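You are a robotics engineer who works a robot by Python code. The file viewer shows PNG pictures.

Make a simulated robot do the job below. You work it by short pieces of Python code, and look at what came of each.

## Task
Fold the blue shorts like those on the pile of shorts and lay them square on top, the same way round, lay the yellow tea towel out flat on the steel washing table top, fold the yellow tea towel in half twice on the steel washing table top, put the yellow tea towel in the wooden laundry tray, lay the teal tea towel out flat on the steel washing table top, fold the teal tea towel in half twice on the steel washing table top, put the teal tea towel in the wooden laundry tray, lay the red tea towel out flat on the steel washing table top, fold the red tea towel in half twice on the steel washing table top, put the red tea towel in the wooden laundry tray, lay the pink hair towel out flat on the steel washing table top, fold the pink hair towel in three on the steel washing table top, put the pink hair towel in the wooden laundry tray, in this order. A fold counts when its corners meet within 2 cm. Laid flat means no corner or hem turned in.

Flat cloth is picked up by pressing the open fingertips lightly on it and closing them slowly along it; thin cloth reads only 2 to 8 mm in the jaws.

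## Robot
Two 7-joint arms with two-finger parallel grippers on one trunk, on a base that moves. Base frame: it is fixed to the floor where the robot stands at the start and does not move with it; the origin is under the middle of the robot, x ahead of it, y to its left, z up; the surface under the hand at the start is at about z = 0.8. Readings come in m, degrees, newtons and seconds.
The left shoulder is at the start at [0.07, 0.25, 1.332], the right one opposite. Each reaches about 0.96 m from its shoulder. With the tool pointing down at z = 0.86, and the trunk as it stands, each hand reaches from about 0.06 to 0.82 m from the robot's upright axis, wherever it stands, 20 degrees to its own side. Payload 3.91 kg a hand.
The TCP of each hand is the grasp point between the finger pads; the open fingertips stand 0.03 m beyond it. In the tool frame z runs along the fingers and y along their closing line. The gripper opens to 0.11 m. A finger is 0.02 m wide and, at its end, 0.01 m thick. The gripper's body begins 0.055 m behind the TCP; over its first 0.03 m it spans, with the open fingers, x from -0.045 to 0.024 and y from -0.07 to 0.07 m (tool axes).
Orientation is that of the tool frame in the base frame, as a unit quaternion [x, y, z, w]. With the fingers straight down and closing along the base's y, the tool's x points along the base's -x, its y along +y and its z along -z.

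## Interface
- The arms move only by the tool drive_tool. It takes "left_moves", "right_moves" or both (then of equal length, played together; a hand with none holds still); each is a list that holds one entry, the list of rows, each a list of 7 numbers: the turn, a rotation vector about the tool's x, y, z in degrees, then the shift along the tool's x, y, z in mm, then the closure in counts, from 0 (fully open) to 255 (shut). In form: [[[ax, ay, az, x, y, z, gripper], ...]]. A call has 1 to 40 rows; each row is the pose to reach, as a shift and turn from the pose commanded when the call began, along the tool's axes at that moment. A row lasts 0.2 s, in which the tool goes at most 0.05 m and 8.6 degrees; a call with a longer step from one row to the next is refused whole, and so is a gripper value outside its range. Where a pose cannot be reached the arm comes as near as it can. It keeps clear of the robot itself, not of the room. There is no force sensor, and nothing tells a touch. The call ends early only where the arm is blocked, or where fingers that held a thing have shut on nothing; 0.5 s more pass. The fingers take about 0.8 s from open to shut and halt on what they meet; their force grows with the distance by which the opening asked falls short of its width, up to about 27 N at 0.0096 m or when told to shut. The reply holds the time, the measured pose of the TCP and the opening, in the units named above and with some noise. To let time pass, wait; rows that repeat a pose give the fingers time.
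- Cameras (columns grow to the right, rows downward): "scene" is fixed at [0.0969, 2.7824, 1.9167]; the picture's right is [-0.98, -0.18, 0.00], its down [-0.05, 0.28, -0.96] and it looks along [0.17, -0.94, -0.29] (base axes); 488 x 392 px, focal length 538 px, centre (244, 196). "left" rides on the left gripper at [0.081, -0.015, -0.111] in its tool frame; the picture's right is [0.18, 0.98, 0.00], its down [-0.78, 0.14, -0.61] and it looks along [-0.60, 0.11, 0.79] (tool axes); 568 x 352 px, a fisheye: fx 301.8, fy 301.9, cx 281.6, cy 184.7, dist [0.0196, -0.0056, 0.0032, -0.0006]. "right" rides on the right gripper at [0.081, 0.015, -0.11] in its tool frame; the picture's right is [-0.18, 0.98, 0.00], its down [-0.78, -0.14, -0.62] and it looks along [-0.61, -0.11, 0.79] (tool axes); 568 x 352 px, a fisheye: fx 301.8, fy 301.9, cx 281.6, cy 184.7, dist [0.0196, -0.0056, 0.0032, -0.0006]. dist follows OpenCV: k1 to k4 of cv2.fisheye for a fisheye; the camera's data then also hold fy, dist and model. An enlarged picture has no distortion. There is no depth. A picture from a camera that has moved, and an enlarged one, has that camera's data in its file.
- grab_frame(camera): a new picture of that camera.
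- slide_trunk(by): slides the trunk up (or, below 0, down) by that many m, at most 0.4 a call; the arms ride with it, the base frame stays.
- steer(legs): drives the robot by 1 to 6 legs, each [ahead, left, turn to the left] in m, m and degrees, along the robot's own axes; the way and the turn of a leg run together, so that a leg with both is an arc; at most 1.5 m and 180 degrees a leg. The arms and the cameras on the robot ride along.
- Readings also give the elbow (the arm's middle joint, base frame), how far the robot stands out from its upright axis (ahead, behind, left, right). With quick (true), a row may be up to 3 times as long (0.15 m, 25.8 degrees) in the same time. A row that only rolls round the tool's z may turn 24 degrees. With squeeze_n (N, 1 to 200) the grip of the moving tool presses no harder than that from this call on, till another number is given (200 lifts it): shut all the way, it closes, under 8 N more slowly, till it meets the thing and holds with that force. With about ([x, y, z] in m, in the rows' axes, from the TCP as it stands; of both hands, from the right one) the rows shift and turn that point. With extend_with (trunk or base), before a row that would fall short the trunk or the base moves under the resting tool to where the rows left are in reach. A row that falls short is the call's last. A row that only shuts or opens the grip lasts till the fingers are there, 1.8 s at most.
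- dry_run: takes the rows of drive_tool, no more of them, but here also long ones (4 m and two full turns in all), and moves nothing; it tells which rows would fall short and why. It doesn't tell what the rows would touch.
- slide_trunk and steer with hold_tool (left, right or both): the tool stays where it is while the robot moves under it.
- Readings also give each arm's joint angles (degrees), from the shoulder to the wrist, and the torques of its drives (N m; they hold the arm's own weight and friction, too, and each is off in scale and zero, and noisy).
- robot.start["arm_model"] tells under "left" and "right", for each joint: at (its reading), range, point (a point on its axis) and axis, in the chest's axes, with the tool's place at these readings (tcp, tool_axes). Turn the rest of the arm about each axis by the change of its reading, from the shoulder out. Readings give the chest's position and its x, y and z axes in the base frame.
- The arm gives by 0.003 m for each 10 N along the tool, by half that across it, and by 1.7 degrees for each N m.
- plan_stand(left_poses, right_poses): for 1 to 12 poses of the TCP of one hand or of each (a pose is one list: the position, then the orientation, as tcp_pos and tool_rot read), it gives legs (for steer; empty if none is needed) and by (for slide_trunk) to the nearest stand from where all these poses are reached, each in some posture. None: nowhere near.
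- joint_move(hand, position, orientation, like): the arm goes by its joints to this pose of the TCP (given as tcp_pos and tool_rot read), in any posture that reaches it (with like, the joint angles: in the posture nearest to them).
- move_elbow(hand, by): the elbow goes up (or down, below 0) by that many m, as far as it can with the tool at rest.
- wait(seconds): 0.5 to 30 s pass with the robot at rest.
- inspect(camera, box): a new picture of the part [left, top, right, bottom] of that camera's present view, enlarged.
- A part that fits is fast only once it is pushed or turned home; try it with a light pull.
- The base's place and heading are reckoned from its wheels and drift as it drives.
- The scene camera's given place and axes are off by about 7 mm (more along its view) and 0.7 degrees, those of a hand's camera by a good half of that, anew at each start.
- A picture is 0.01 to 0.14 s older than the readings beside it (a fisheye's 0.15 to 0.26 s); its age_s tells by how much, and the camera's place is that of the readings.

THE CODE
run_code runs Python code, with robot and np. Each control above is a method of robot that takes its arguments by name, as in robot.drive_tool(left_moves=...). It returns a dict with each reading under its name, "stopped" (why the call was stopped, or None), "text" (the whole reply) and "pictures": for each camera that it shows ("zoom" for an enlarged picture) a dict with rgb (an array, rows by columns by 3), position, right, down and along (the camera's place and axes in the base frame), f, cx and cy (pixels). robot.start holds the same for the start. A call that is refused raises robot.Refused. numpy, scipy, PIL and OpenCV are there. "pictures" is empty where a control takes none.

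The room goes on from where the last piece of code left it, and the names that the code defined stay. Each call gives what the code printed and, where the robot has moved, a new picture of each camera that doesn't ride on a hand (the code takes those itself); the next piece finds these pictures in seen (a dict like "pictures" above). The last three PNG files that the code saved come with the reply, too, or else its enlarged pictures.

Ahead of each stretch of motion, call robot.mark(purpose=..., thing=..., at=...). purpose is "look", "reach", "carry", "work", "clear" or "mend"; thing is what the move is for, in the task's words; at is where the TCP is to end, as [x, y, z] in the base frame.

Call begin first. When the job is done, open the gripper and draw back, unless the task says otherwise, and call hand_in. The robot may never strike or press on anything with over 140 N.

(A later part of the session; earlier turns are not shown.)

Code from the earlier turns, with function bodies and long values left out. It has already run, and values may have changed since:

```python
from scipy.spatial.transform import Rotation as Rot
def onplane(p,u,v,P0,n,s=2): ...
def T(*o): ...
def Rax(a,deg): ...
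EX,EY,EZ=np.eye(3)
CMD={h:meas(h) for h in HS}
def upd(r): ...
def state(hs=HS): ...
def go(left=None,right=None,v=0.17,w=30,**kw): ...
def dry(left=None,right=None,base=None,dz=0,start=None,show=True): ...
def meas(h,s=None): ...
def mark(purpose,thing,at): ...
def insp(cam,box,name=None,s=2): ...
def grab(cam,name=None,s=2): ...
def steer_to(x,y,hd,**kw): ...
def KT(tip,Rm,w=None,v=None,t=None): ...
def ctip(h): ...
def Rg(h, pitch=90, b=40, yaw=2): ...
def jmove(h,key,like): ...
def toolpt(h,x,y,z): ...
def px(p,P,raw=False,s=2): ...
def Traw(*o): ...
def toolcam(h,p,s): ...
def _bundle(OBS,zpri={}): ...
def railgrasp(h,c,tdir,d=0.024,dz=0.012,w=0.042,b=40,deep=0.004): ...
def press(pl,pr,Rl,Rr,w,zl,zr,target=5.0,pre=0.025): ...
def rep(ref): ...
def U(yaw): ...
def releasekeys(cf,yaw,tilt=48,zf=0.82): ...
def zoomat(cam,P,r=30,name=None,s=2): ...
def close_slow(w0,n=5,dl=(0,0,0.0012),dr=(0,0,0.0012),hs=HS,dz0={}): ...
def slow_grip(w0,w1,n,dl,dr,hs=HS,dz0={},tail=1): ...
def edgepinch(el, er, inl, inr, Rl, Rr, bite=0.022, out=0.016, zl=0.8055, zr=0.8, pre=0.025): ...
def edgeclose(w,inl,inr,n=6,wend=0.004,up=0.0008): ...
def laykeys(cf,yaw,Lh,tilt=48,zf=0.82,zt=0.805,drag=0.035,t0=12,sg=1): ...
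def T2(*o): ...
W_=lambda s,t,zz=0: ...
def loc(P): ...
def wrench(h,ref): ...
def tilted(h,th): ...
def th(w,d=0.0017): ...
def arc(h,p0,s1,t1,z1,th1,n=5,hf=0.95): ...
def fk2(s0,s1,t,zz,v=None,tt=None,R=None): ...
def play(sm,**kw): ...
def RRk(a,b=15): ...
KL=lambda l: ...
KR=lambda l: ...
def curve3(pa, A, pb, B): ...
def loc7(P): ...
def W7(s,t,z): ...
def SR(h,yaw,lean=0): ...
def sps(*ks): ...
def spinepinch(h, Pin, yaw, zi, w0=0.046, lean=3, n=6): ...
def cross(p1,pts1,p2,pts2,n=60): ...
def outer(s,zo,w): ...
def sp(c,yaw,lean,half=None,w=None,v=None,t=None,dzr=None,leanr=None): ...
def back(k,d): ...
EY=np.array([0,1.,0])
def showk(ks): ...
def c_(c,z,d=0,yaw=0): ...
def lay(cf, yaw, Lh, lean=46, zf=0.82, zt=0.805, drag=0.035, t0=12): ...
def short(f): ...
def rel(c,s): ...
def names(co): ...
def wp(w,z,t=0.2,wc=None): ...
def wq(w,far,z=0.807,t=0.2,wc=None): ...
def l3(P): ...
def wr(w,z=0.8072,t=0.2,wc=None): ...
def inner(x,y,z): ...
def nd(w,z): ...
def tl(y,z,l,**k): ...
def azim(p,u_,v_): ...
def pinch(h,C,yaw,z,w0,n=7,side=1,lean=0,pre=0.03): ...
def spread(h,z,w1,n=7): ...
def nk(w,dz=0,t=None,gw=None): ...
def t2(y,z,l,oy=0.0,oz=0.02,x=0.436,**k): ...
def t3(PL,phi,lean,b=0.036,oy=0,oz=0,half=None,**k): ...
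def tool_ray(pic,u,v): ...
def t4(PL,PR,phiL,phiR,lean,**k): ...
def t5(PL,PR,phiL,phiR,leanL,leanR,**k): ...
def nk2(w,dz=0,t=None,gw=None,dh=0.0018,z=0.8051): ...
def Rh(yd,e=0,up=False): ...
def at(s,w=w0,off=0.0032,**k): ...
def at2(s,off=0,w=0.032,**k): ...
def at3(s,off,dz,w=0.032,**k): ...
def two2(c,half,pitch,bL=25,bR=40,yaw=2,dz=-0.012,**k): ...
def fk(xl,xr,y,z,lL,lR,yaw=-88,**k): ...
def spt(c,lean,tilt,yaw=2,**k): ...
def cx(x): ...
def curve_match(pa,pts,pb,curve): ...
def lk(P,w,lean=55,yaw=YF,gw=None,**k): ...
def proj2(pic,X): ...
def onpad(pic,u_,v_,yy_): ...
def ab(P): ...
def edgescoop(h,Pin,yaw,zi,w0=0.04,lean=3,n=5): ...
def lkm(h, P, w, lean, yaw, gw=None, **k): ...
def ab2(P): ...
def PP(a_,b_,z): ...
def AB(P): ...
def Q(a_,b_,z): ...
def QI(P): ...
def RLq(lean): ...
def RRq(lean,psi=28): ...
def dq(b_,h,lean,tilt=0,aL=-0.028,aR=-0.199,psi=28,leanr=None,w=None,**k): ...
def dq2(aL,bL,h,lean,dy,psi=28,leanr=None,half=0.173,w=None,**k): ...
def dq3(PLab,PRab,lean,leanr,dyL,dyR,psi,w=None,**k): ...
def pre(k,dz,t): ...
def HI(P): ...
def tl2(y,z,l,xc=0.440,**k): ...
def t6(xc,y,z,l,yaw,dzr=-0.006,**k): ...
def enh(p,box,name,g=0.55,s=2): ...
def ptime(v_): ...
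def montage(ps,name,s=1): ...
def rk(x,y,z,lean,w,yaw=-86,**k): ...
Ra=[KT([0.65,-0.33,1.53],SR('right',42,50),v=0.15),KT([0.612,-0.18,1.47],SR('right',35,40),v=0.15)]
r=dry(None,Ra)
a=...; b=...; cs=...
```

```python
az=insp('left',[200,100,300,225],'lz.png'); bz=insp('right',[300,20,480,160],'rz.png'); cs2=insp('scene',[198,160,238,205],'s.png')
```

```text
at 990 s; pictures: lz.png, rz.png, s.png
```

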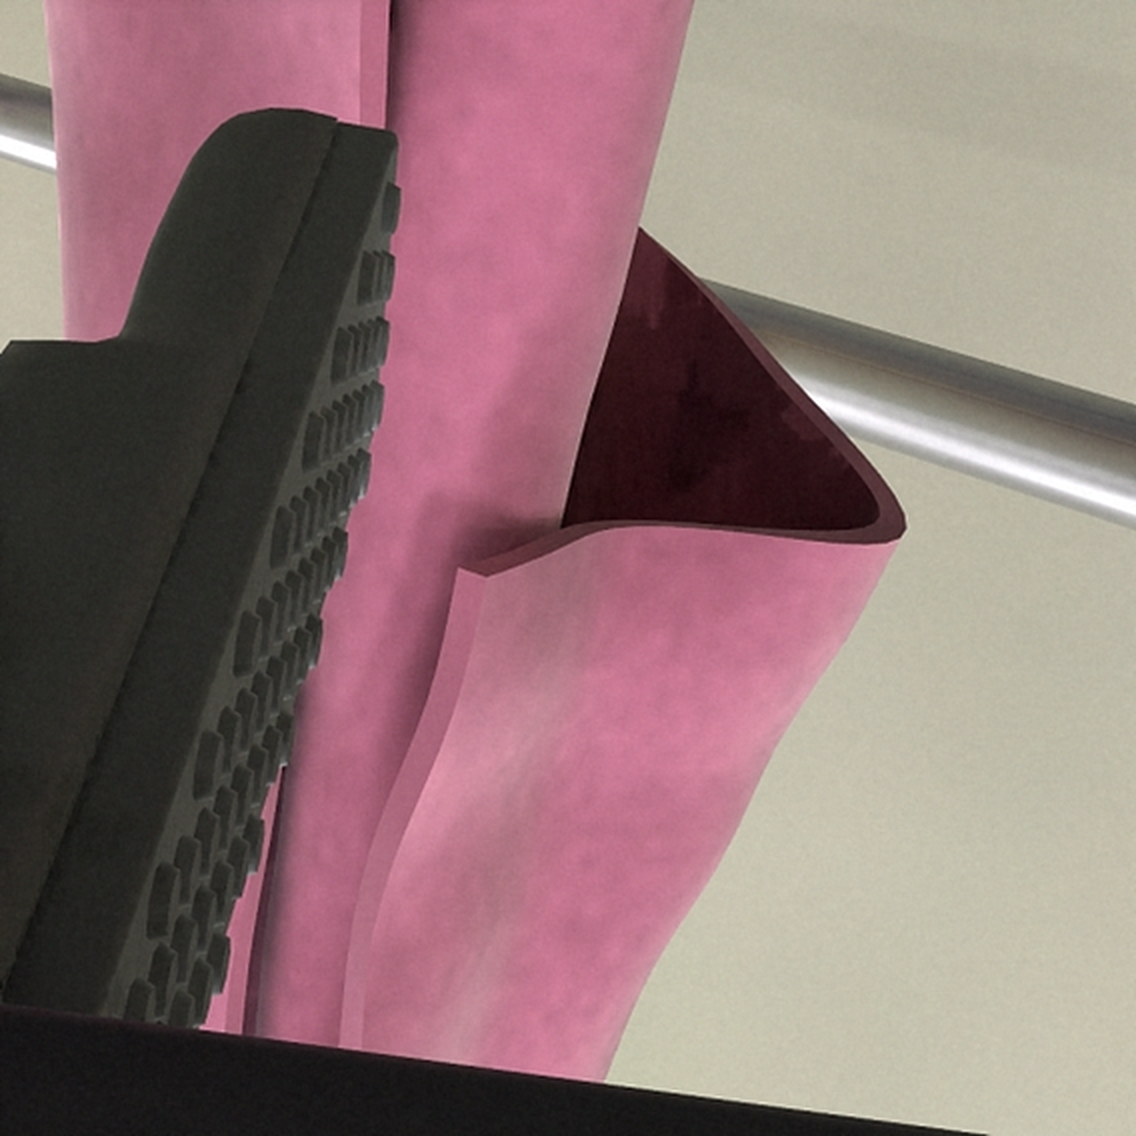

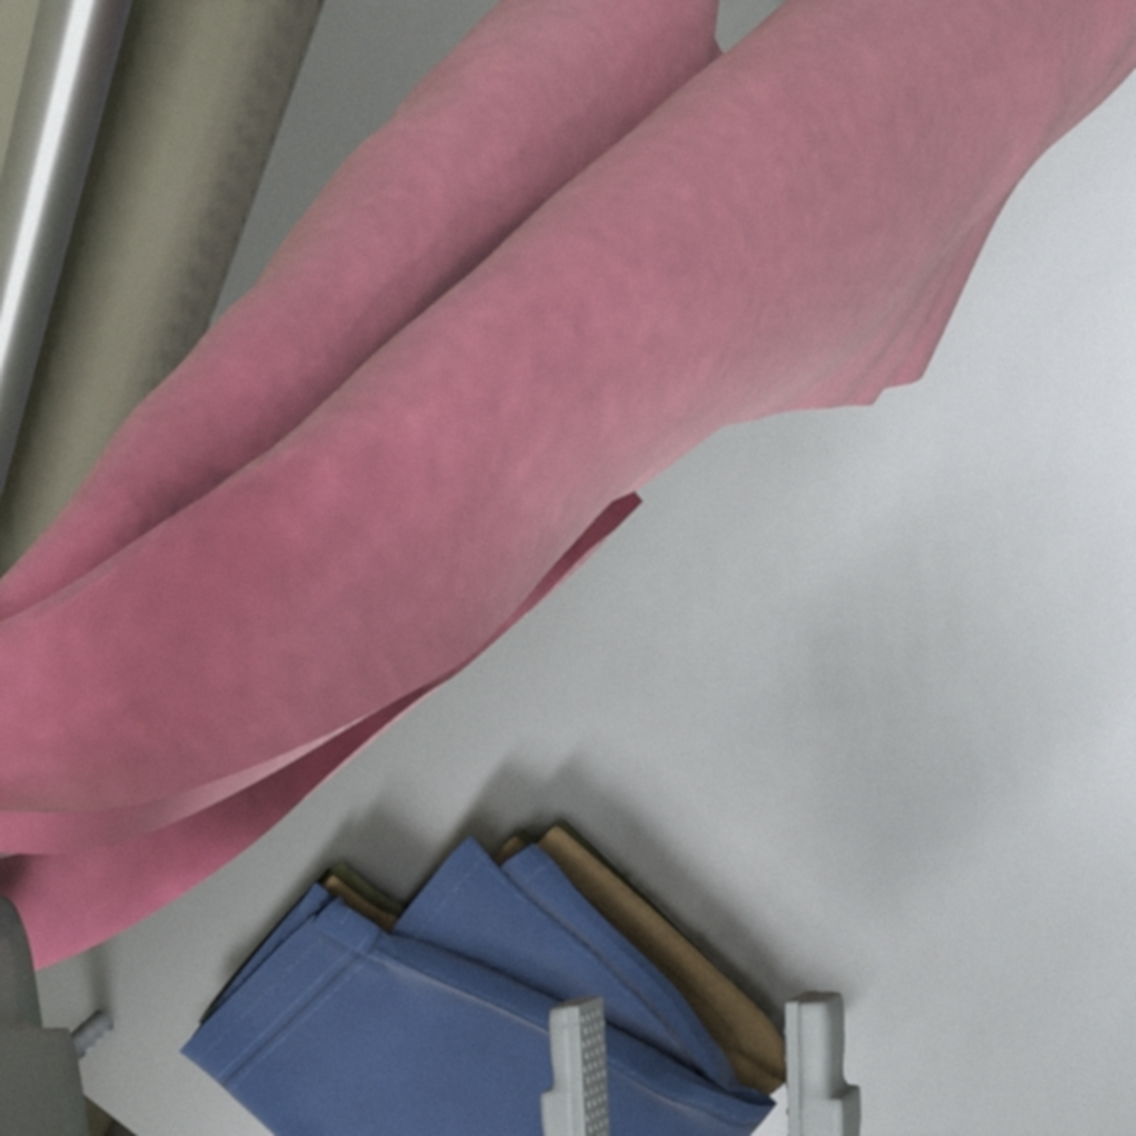

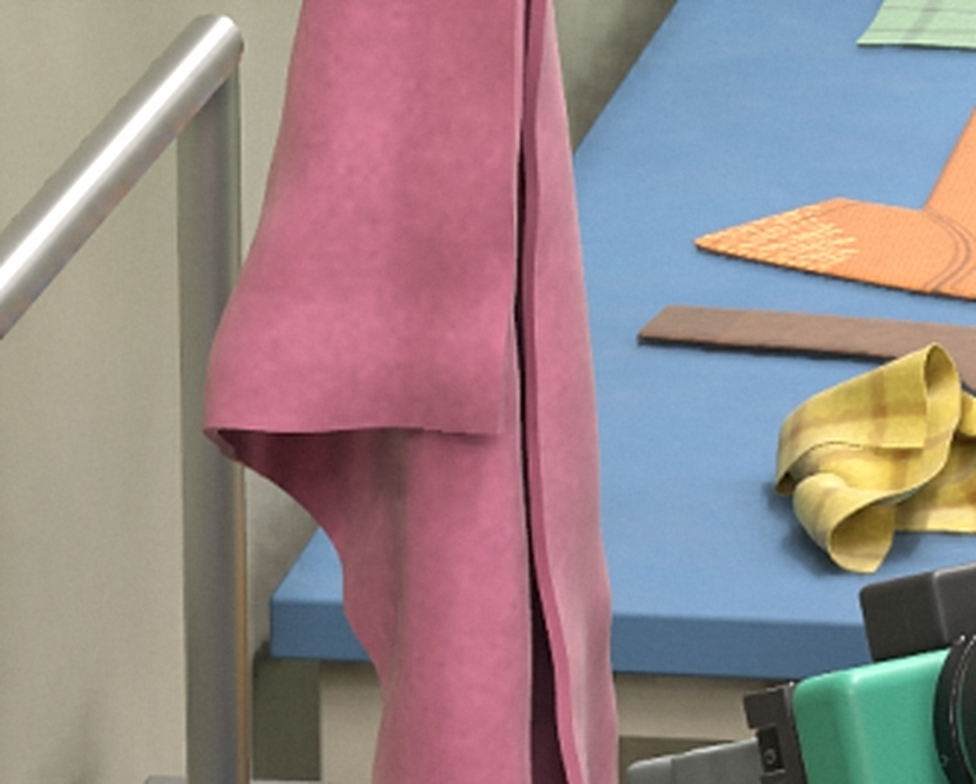

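```python
print('tip',ctip('right'))
print('P2',T((az,487,575),(cs2,497,433)),T((az,487,575),(bz,641,500)),T((az,487,575),(bz,641,500),(cs2,497,433)))
print('fold',T((az,903,535),(cs2,207,432)))
le=curve_match(az,[(540,553),(600,531),(700,533),(800,541)],cs2,[(497,433),(420,428),(330,431),(260,430),(207,432)])
he=curve_match(az,[(465,690),(425,790),(385,880),(365,1000)],cs2,[(497,433),(502,370),(512,290),(515,180),(516,0)])
print('pleat left edge',curve_match(az,[(390,50),(280,780)],cs2,[(515,180),(520,420),(530,600),(535,780)]))
print('pleat right sil',curve_match(az,[(565,520),(640,225)],cs2,[(405,440),(408,560),(385,690),(380,780)]))
print(az['position'])
```

```text
tip [0.6289 0.2117 1.4701]
P2 (array([0.6278, 0.2352, 1.2069]), [0.0054, 0.0054]) (array([0.6215, 0.2361, 1.2097]), [0.0003, 0.0003]) (array([0.6247, 0.2378, 1.2066]), [0.0046, 0.003, 0.0067])
fold (array([0.7132, 0.2351, 1.2054]), [0.0067, 0.0067])
(540, 553) [0.6293 0.2392 1.2053] [0.0019, 0.0019] [497. 433.]
(600, 531) [0.6368 0.24   1.204 ] [0.0001, 0.0001] [475. 432.]
(700, 533) [0.6538 0.2418 1.2048] [0.0001, 0.0001] [416. 428.]
(800, 541) [0.668  0.2474 1.2052] [0.0001, 0.0001] [363. 430.]
(465, 690) [0.6301 0.2265 1.2288] [0.0001, 0.0001] [506. 337.]
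(425, 790) [0.6289 0.2225 1.2441] [0.0, 0.0] [512. 282.]
(385, 880) [0.6295 0.2162 1.2595] [0.0, 0.0] [514. 225.]
(365, 1000) [0.629  0.2157 1.2777] [0.0001, 0.0001] [515. 163.]
(390, 50) [0.6308 0.1966 1.151 ] [0.0, 0.0] [528. 568.]
(280, 780) [0.6354 0.1852 1.2563] [0.0001, 0.0001] [516. 209.]
pleat left edge [array([0.6308, 0.1966, 1.151 ]), array([0.6354, 0.1852, 1.2563])]
(565, 520) [0.656  0.2222 1.2027] [0.0083, 0.0083] [405. 440.]
(640, 225) [0.6631 0.2142 1.1692] [0.0001, 0.0001] [407. 520.]
pleat right sil [array([0.656 , 0.2222, 1.2027]), array([0.6631, 0.2142, 1.1692])]
[0.4098 0.466  1.1219]
at 990 s; pictures: none, as the robot has not moved
```

```python
RL2=Rh(-10,35); fz=RL2[:,2]; fy=RL2[:,1]; print(np.round(RL2,3))
wL=0.04
pad=np.array([0.643,0.222,1.228]); tipL=pad+fy*np.sign(fy[1])*wL/2
pre=tipL-0.055*np.array([0.8,0,0.6])
La=[KT([0.55,0.30,1.165],Rh(-27,8),w=0.045),KT(pre,RL2,w=wL)]
r=dry(La+[KT(tipL,RL2,w=wL)],None)
if 'every row' in r['text']:
    mark('reach','pink hair towel',list(tipL-0.03*fz))
    go(La,None,v=0.12,w=35); state()
    a=grab('left','l.png'); az=insp('left',[220,60,360,200],'lz.png'); b=grab('right'); bz=insp('right',[360,20,480,130],'rz.png')
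```

```text
[[ 0.565  0.174  0.807]
 [-0.1    0.985 -0.142]
 [-0.819  0.     0.574]]
13 rows: every row is in reach
left p [0.5788 0.2437 1.1784] dev mm [ 0.6 -2.3  0.6] rot 0.4 w 0.0406 q [ 30.  27. -55. 118. -78. -50.  93.] elb [0.27 0.58 0.96]
right p [0.6122 0.1996 1.4928] dev mm [ 0.1 -2.6 -0.2] rot 0.1 w 0.0031 q [130.  18. -88.  82. 100. -77. -49.] elb [ 0.38 -0.19  1.52]
t 992.2 chest [0.0167, 0.1581, 1.271] base [0.0071, 0.1577, 0.7]
at 994 s; pictures: scene, l.png, lz.png, rz.png
```

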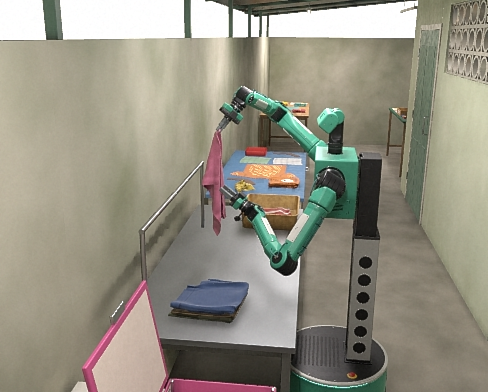

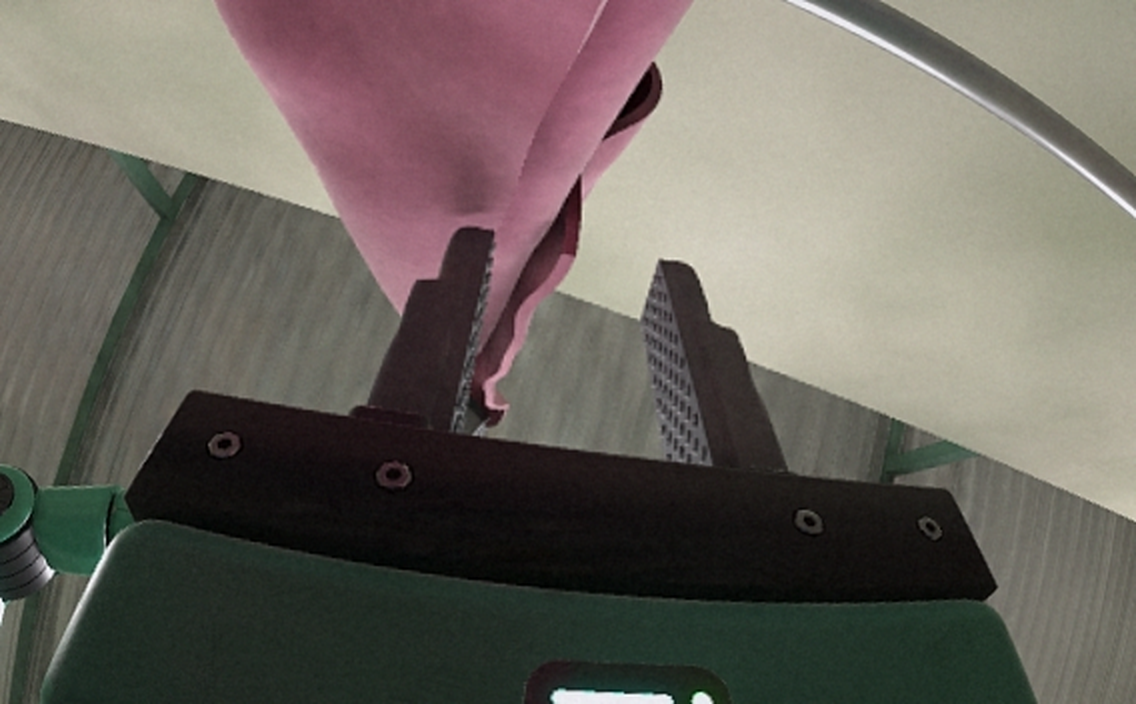

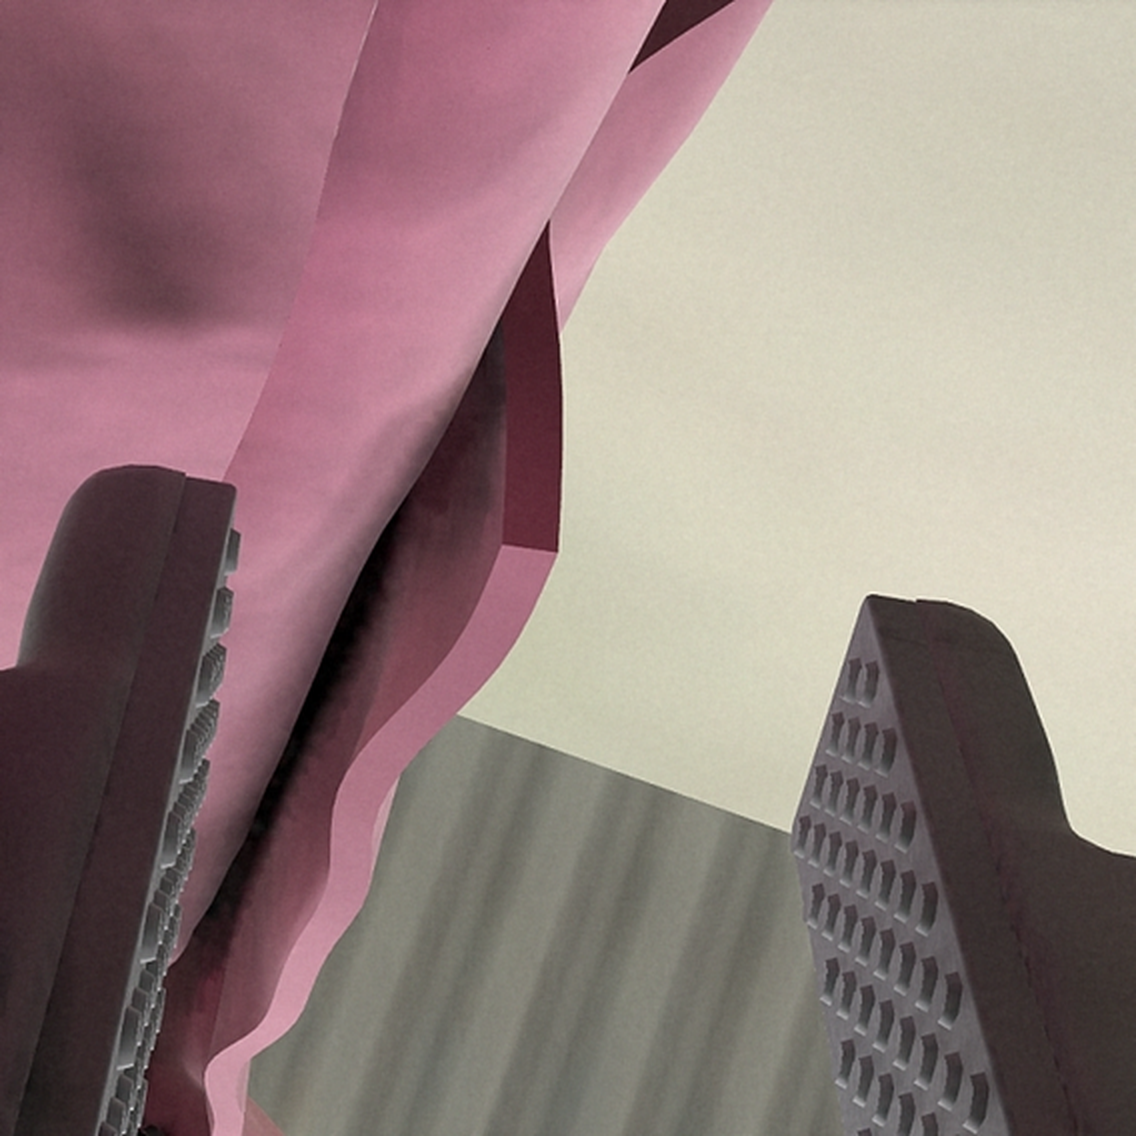

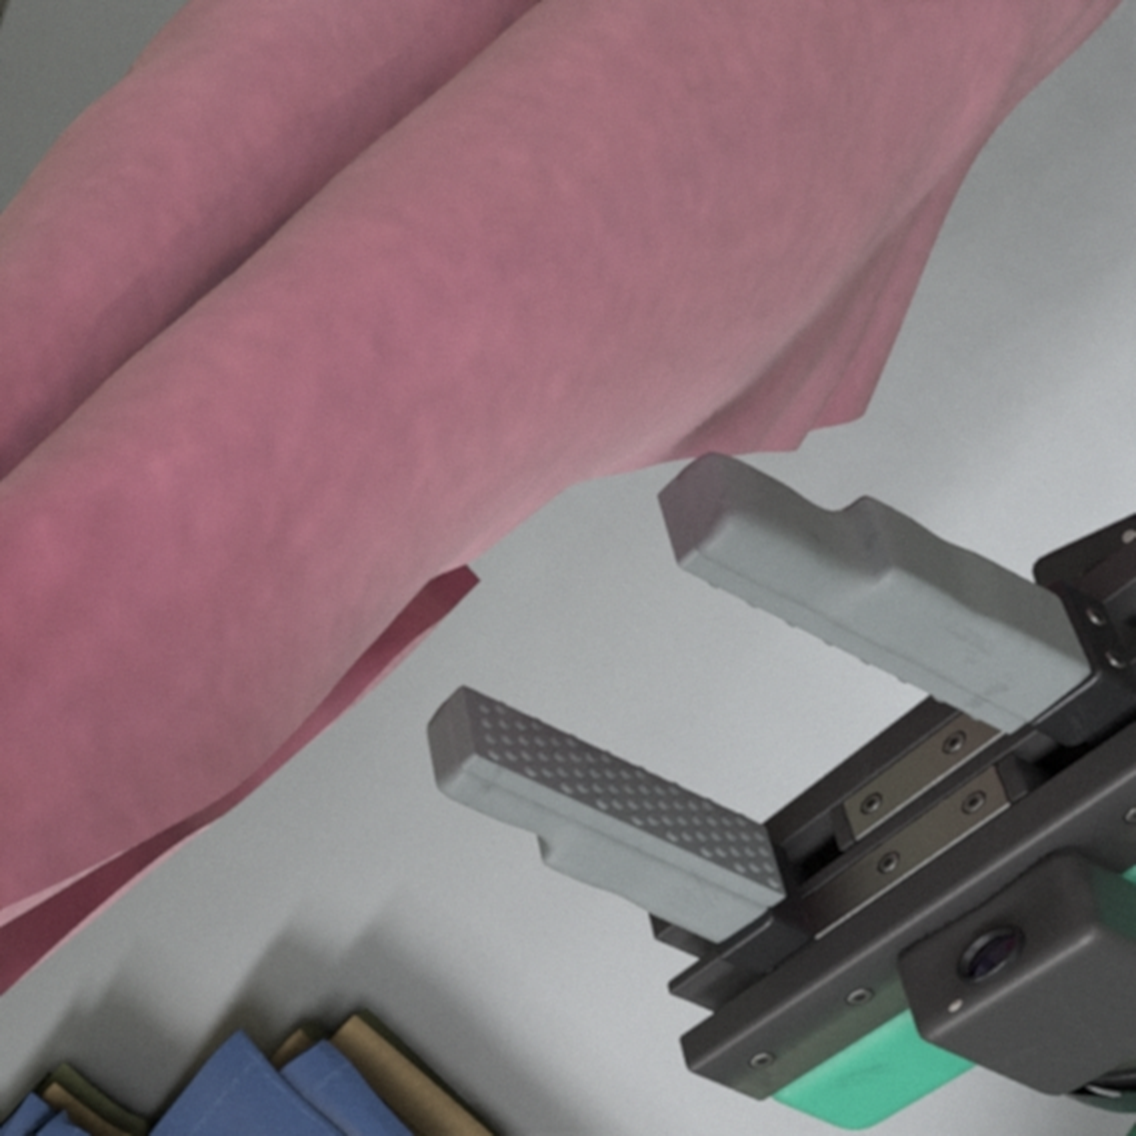

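```python
Pi=T((az,503,545),(bz,466,566)); Po=T((az,557,552),(bz,480,580)); print(Pi,Po)
tl_=meas('left') if callable(meas) else None
print(tl_)
pL,RLm=CMD['left']; t0=ctip('left')+np.array([0.0006,-0.0023,0.0006])
loc=lambda X: np.round(RLm.T@(np.array(X)-t0),4)
print('inner',loc(Pi[0]),'outer',loc(Po[0]))
# hem plane x=const
for u_,v_ in [(440,660),(340,790),(325,890)]:
    X=onplane(az,u_,v_,Pi[0],np.array([1.,0,0])); print('hem',np.round(X,4),loc(X))
for u_,v_ in [(505,330)]:
    X=onplane(az,u_,v_,Pi[0]-[0,0,0.004],np.array([0,0,1.])); print('long',np.round(X,4),loc(X))
for xx in (0.635,0.645,0.655):
    print(xx,[np.round(onplane(az,u_,v_,[xx,0,0],np.array([1.,0,0])),4) for u_,v_ in [(450,420),(385,525),(310,680)]])
print('fingers',[loc(onplane(az,u_,v_,t0,RLm[:,2])) for u_,v_ in [(236,487),(868,597),(793,848)]])
```

```text
(array([0.6215, 0.234 , 1.2145]), [0.0022, 0.0022]) (array([0.6188, 0.2379, 1.2076]), [0.0026, 0.0026])
(array([0.5788, 0.2437, 1.1784]), array([[ 0.5635,  0.1679,  0.8089],
       [-0.0955,  0.9858, -0.138 ],
       [-0.8205,  0.0005,  0.5716]]))
inner [-0.0045 -0.0021  0.0265] outer [-0.0008  0.0012  0.0198]
hem [0.6215 0.2333 1.2398] [-0.0252 -0.0028  0.0411]
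hem [0.6215 0.2268 1.2754] [-0.0537 -0.0092  0.0624]
hem [0.6215 0.2274 1.3054] [-0.0783 -0.0087  0.0796]
long [0.6362 0.2309 1.2105] [ 0.0073 -0.0026  0.0365]
0.635 [array([0.635 , 0.2283, 1.2235]), array([0.635 , 0.2246, 1.2438]), array([0.635 , 0.2198, 1.2808])]
0.645 [array([0.645 , 0.2275, 1.2393]), array([0.645 , 0.2234, 1.2616]), array([0.645 , 0.2181, 1.302 ])]
0.655 [array([0.655 , 0.2266, 1.2552]), array([0.655 , 0.2222, 1.2794]), array([0.655 , 0.2165, 1.3233])]
fingers [array([ 0.0075, -0.0208,  0.    ]), array([0.0069, 0.0223, 0.    ]), array([-0.0137,  0.0224,  0.    ])]
at 994 s; pictures: none, as the robot has not moved
```

```python
t1=ctip('left')
La=[KT(t1+RL2@[-0.002,0.013,0.012],RL2,w=wL,v=0.04),KT(t1+RL2@[-0.003,0.0135,0.052],RL2,w=wL,v=0.035)]
mark('reach','pink hair towel',list(La[-1]['p']))
go(La,None,v=0.05); state()
az=insp('left',[220,60,360,200],'lz.png'); bz=insp('right',[340,20,480,140],'rz.png'); cs2=insp('scene',[198,160,238,205],'s.png')
```

```text
left p [0.621  0.2502 1.2104] dev mm [ 0.1 -1.9  0.3] rot 0.3 w 0.0406 q [ 36.  26. -52. 114. -72. -47.  92.] elb [0.3  0.57 0.98]
right p [0.612  0.1999 1.4928] dev mm [-0.1 -2.3 -0.2] rot 0.1 w 0.0031 q [130.  18. -88.  82. 100. -77. -49.] elb [ 0.38 -0.19  1.52]
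t 995.7 chest [0.0167, 0.1584, 1.2709] base [0.0071, 0.1577, 0.7]
at 999 s; pictures: scene, lz.png, rz.png, s.png
```

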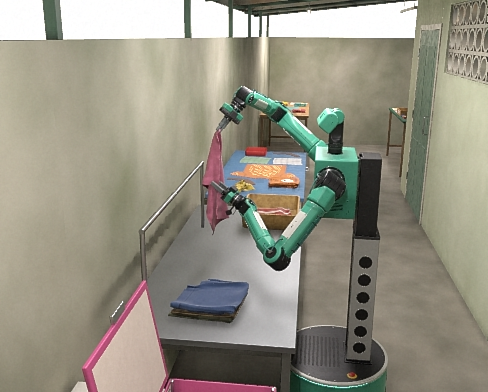

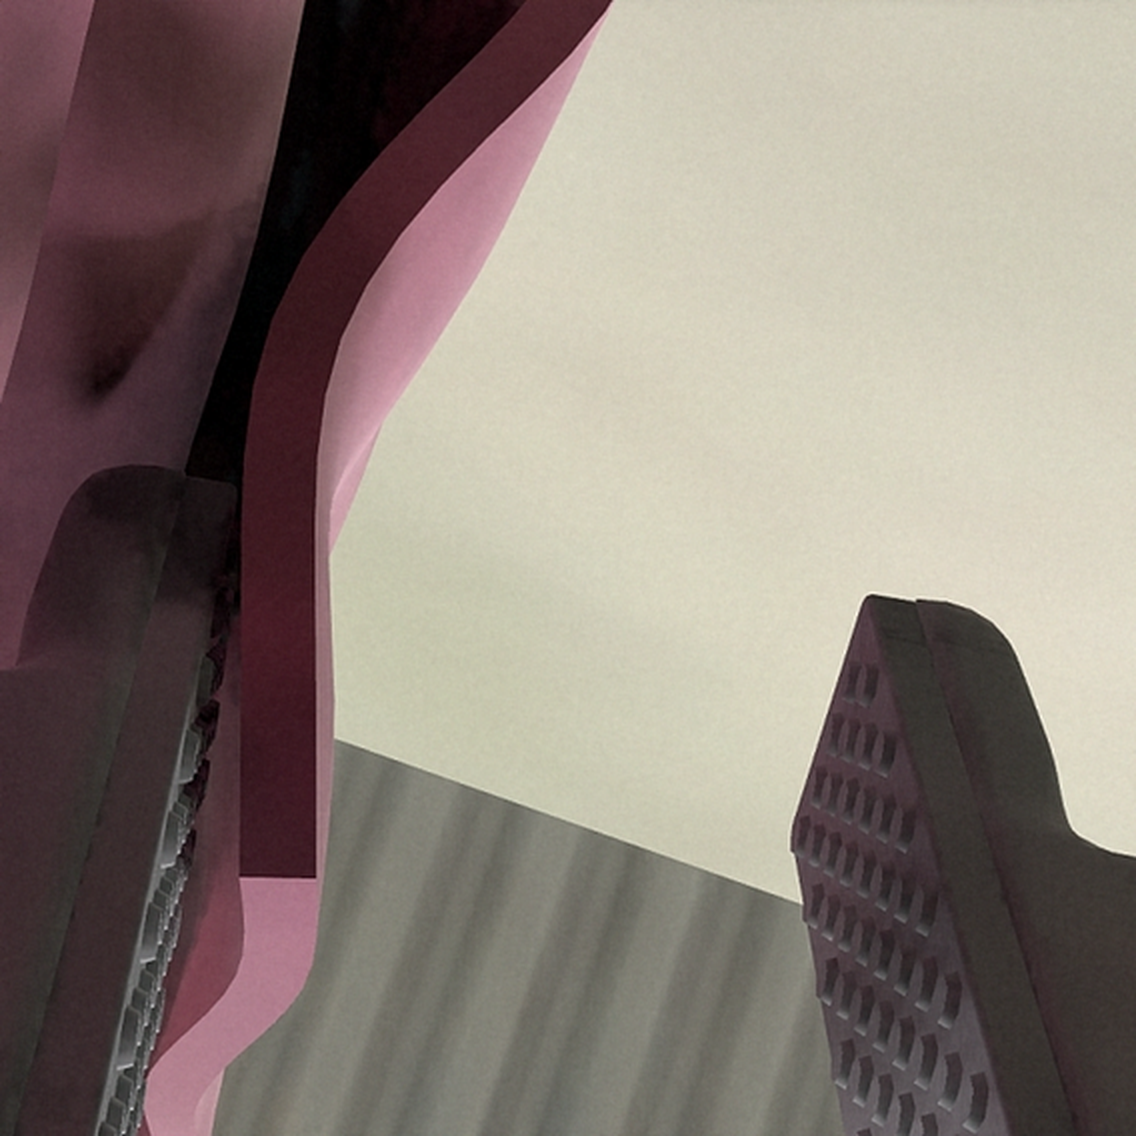

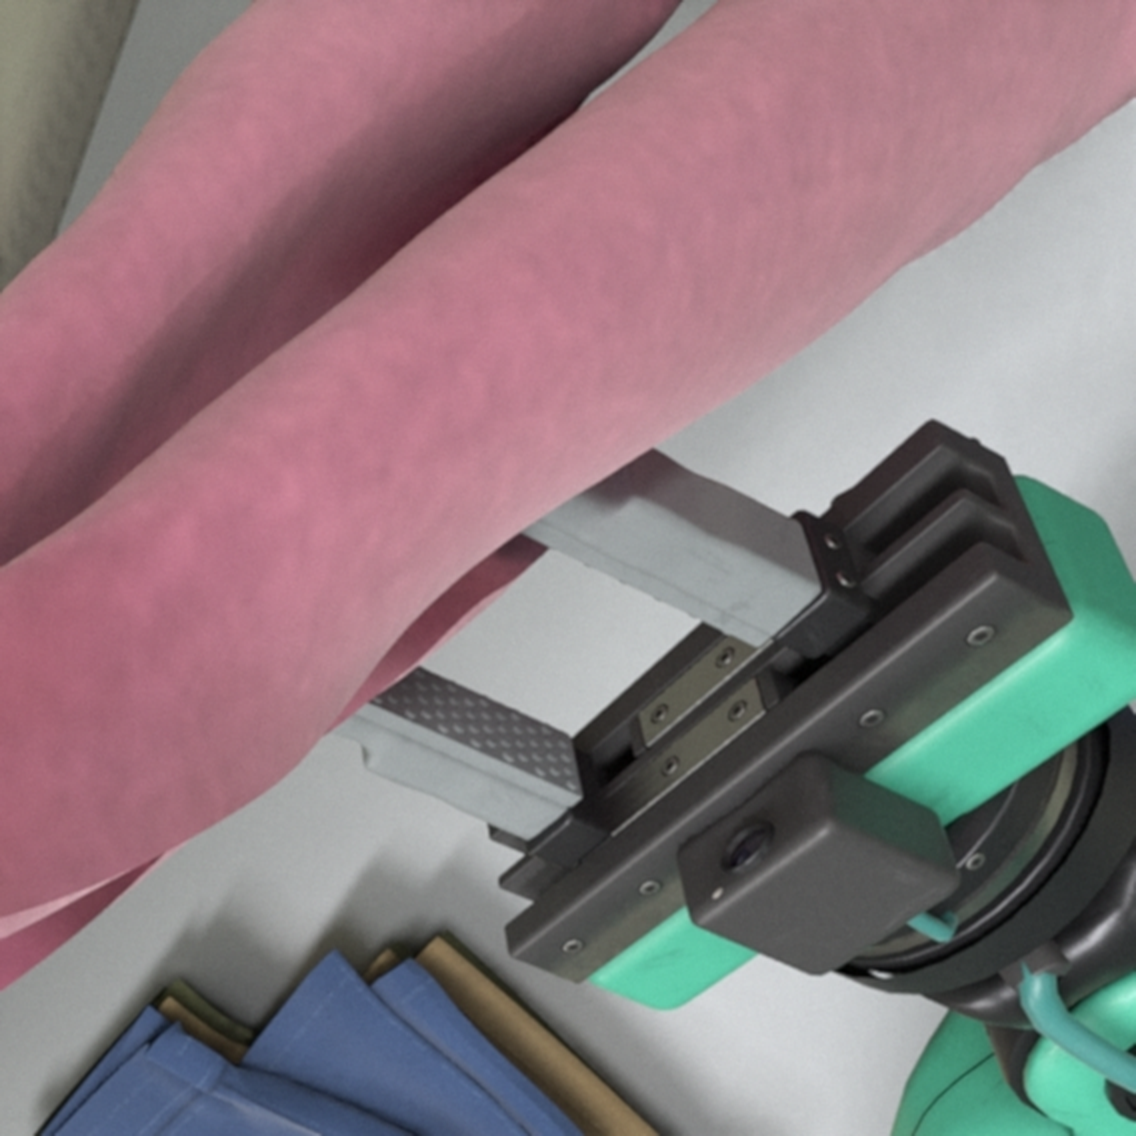

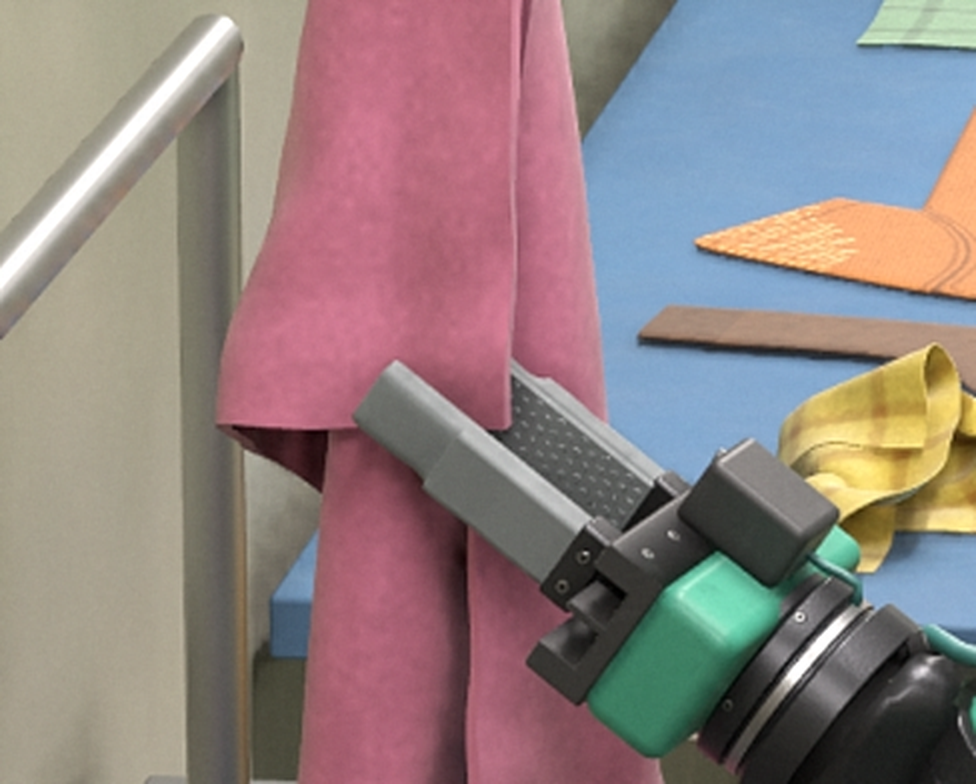

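```python
def Rf(h,beta,e_,phi,psi=2):
    s_=-1 if h=='left' else 1
    return Rax(EZ,psi)@Rax(EY,phi)@SR(h,s_*beta,90-e_)
mark('reach','pink hair towel',list(CMD['left'][0]))
tL=ctip('left')
go([KT(tL+RL2@[0,-0.008,0.001],RL2,w=0.0,t=0.9),KT(tL+RL2@[0,-0.008,0.001],RL2,w=0.0,t=0.4)],None); state()
tL=ctip('left'); tR=ctip('right'); print(tL,tR,np.linalg.norm(tL-tR))
RLe=Rf('left',40,20,45); RRe=Rf('right',65,25,35)
from scipy.spatial.transform import Slerp as _Sl
def slerpR(A,B,f): return _Sl([0,1],Rot.from_matrix([A,B]))([f])[0].as_matrix()
c0=(tL+tR)/2; c1=np.array([0.665,0.19,1.35]); La=[];Ra=[]
for f_,th,hf in [(0.2,22,0.113),(0.45,45,0.112),(0.72,68,0.115),(1,90,0.119)]:
    c_n=c0+(c1-c0)*f_; d_=Rax(EZ,2)@np.array([0,np.sin(np.radians(th)),-np.cos(np.radians(th))])*hf
    La.append(KT(c_n+d_,slerpR(CMD['left'][1],RLe,f_),v=0.12)); Ra.append(KT(c_n-d_,slerpR(CMD['right'][1],RRe,f_),v=0.12))
r=dry(La,Ra)
az=insp('left',[220,60,360,200],'lz.png')
```

```text
left p [0.6203 0.243  1.211 ] dev mm [ 0.  -1.1  0.4] rot 0.2 w 0.0035 q [ 36.  25. -53. 114. -72. -47.  92.] elb [0.3  0.57 0.98]
right p [0.6121 0.1999 1.4928] dev mm [ 0.  -2.3 -0.2] rot 0.1 w 0.0031 q [130.  18. -88.  82. 100. -77. -49.] elb [ 0.38 -0.19  1.52]
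t 1005.6 chest [0.0167, 0.1584, 1.2709] base [0.0071, 0.1577, 0.7]
[0.6445 0.2399 1.2279] [0.6289 0.2117 1.4701] 0.24433230875517903
18 rows: every row is in reach
at 1006 s; pictures: scene, lz.png
```

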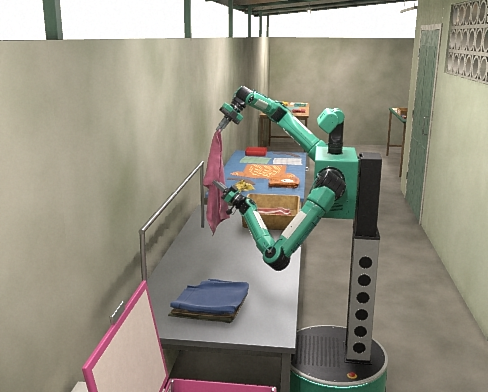

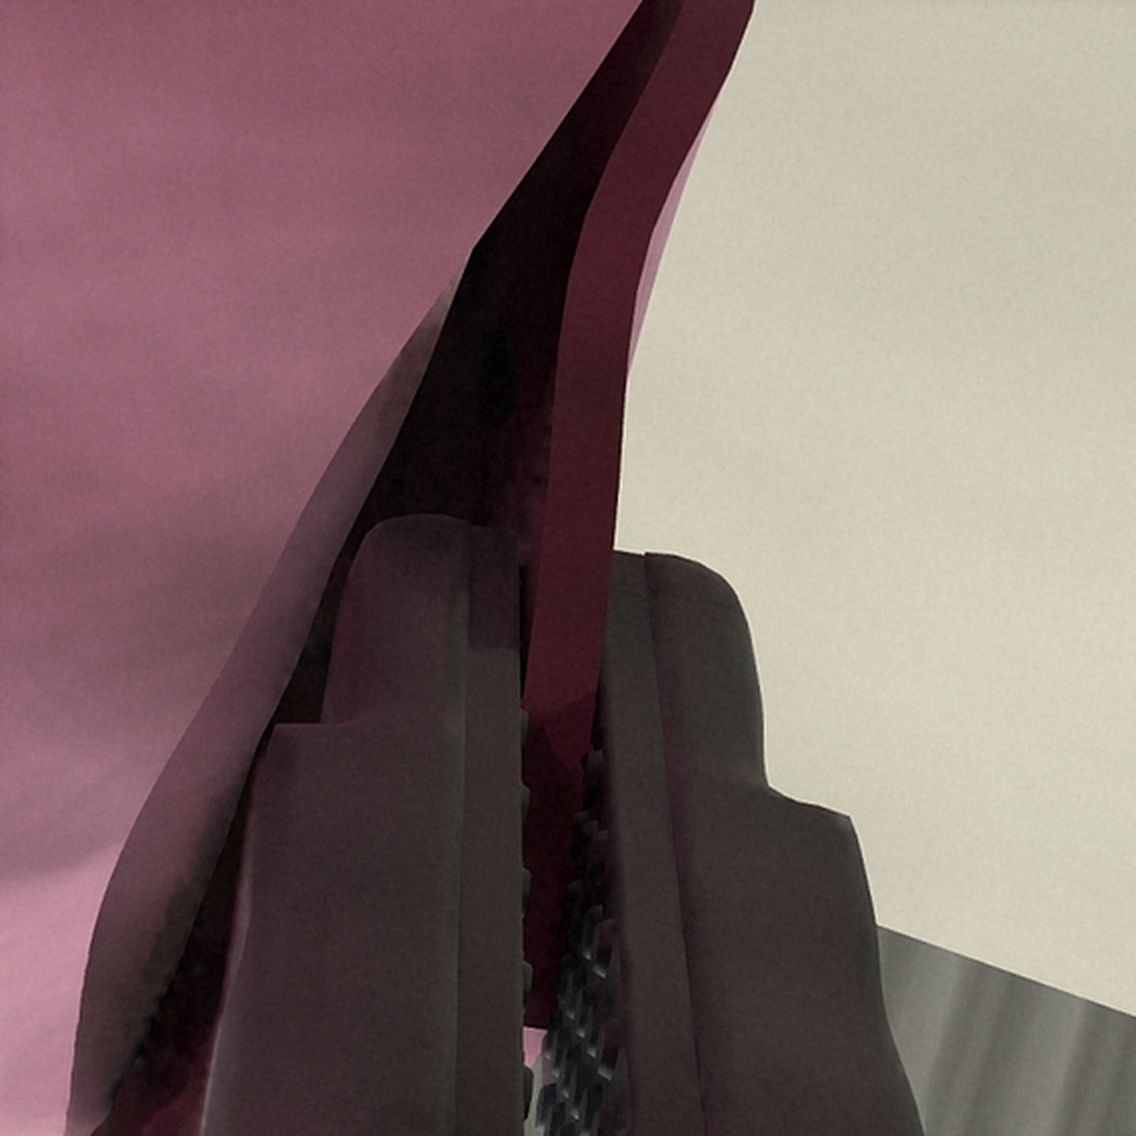

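```python
mark('work','pink hair towel',list(La[-1]['p']))
go(La,Ra,v=0.12,w=30); state()
a=grab('left','l.png'); b=grab('right','r.png'); cs=insp('scene',[175,115,325,275],'s.png')
```

```text
left p [0.6522 0.3236 1.3728] dev mm [ 0.  -3.2  0.3] rot 0.3 w 0.0035 q [ 147.   30. -143.   88.  -12.   50.   86.] elb [0.28 0.6  1.56]
right p [0.6686 0.0443 1.3663] dev mm [ 0.7 -2.1 -0.7] rot 0.3 w 0.0031 q [ 99.  41. -72.  80. 130. -72. -93.] elb [ 0.4  -0.33  1.32]
t 1010.4 chest [0.0171, 0.1575, 1.2705] base [0.0072, 0.1577, 0.7]
at 1013 s; pictures: scene, l.png, r.png, s.png
```

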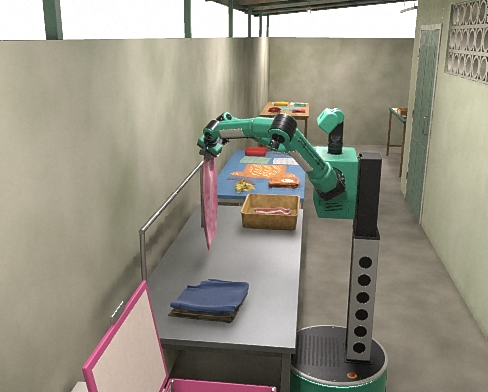

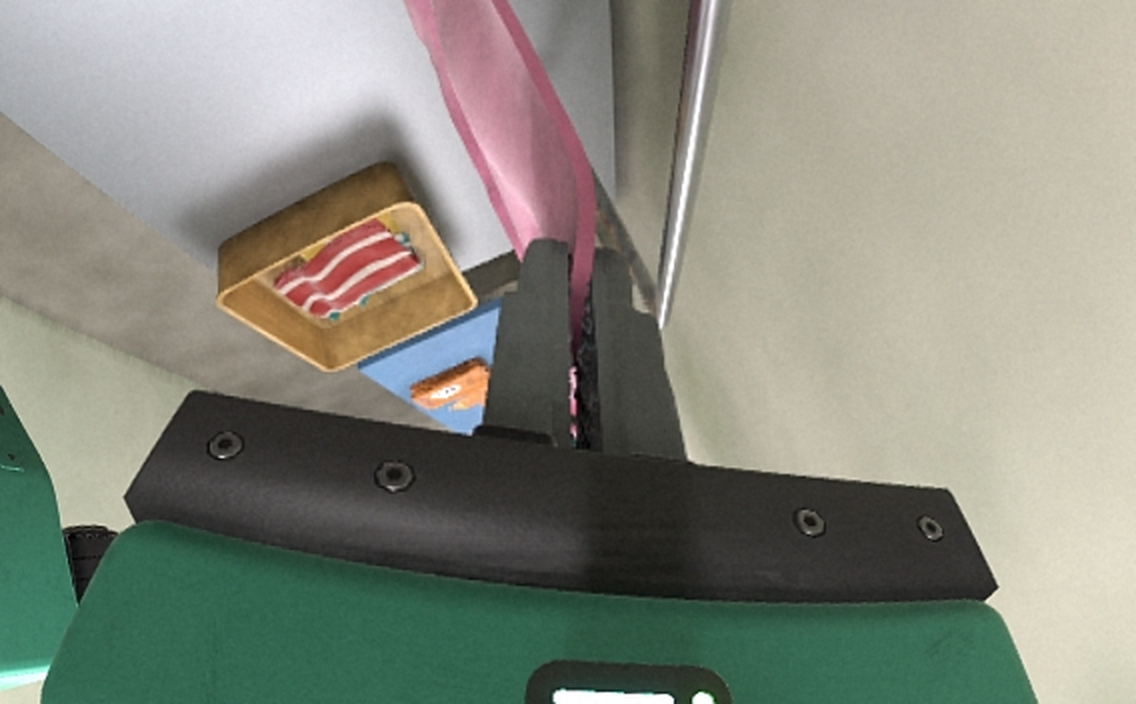

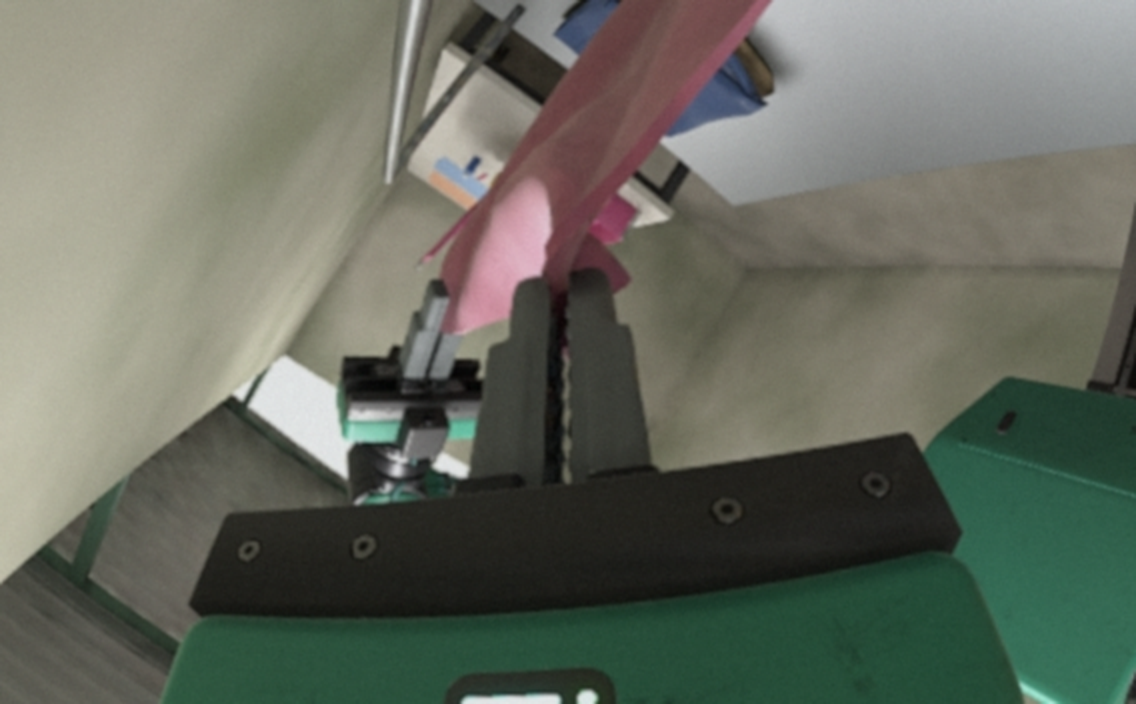

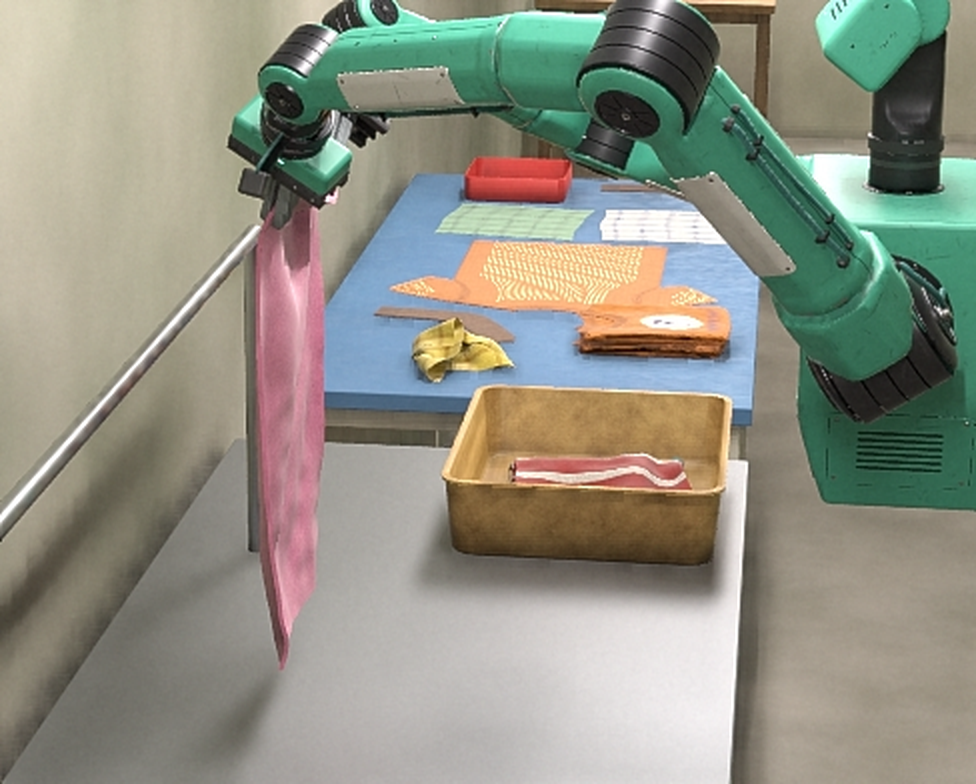

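```python
print(onplane(cs,283,667,[0,0.325,0],EY),onplane(cs,315,590,[0,0.055,0],EY), 'tip',onplane(cs,279,226,[0,0.306,0],EY),ctip('left'))
cs2=insp('scene',[195,215,235,262],'s.png'); bz=insp('right',[190,40,350,200],'rz.png')
def pk(x,z,e_,phi,half=0.119,yc=0.19,bL=40,bR=62,dzr=-0.005,w=None,v=None,t=None,psi=2):
    c_n=np.array([x,yc+(x-0.5)*np.tan(np.radians(psi)),z]); d_=U(psi+90)*half
    return (KT(c_n+d_,Rf('left',bL,e_,phi,psi),w=w,v=v,t=t),KT(c_n-d_+[0,0,dzr],Rf('right',bR,e_+3,phi*0.8,psi),w=w,v=v,t=t))
La,Ra=sps(pk(0.735,1.295,22,42),pk(0.715,1.262,22,40,v=0.08),pk(0.665,1.225,24,36,v=0.12),pk(0.59,1.15,27,30),pk(0.47,1.02,33,20),pk(0.335,0.875,42,6),pk(0.285,0.822,45,0,v=0.08))
r=dry(La,Ra)
```

```text
[0.6715 0.325  0.8796] [0.6958 0.055  0.8616] tip [0.67   0.306  1.3391] [0.6608 0.3089 1.35  ]
27 rows: every row is in reach
at 1014 s; pictures: scene, s.png, rz.png
```

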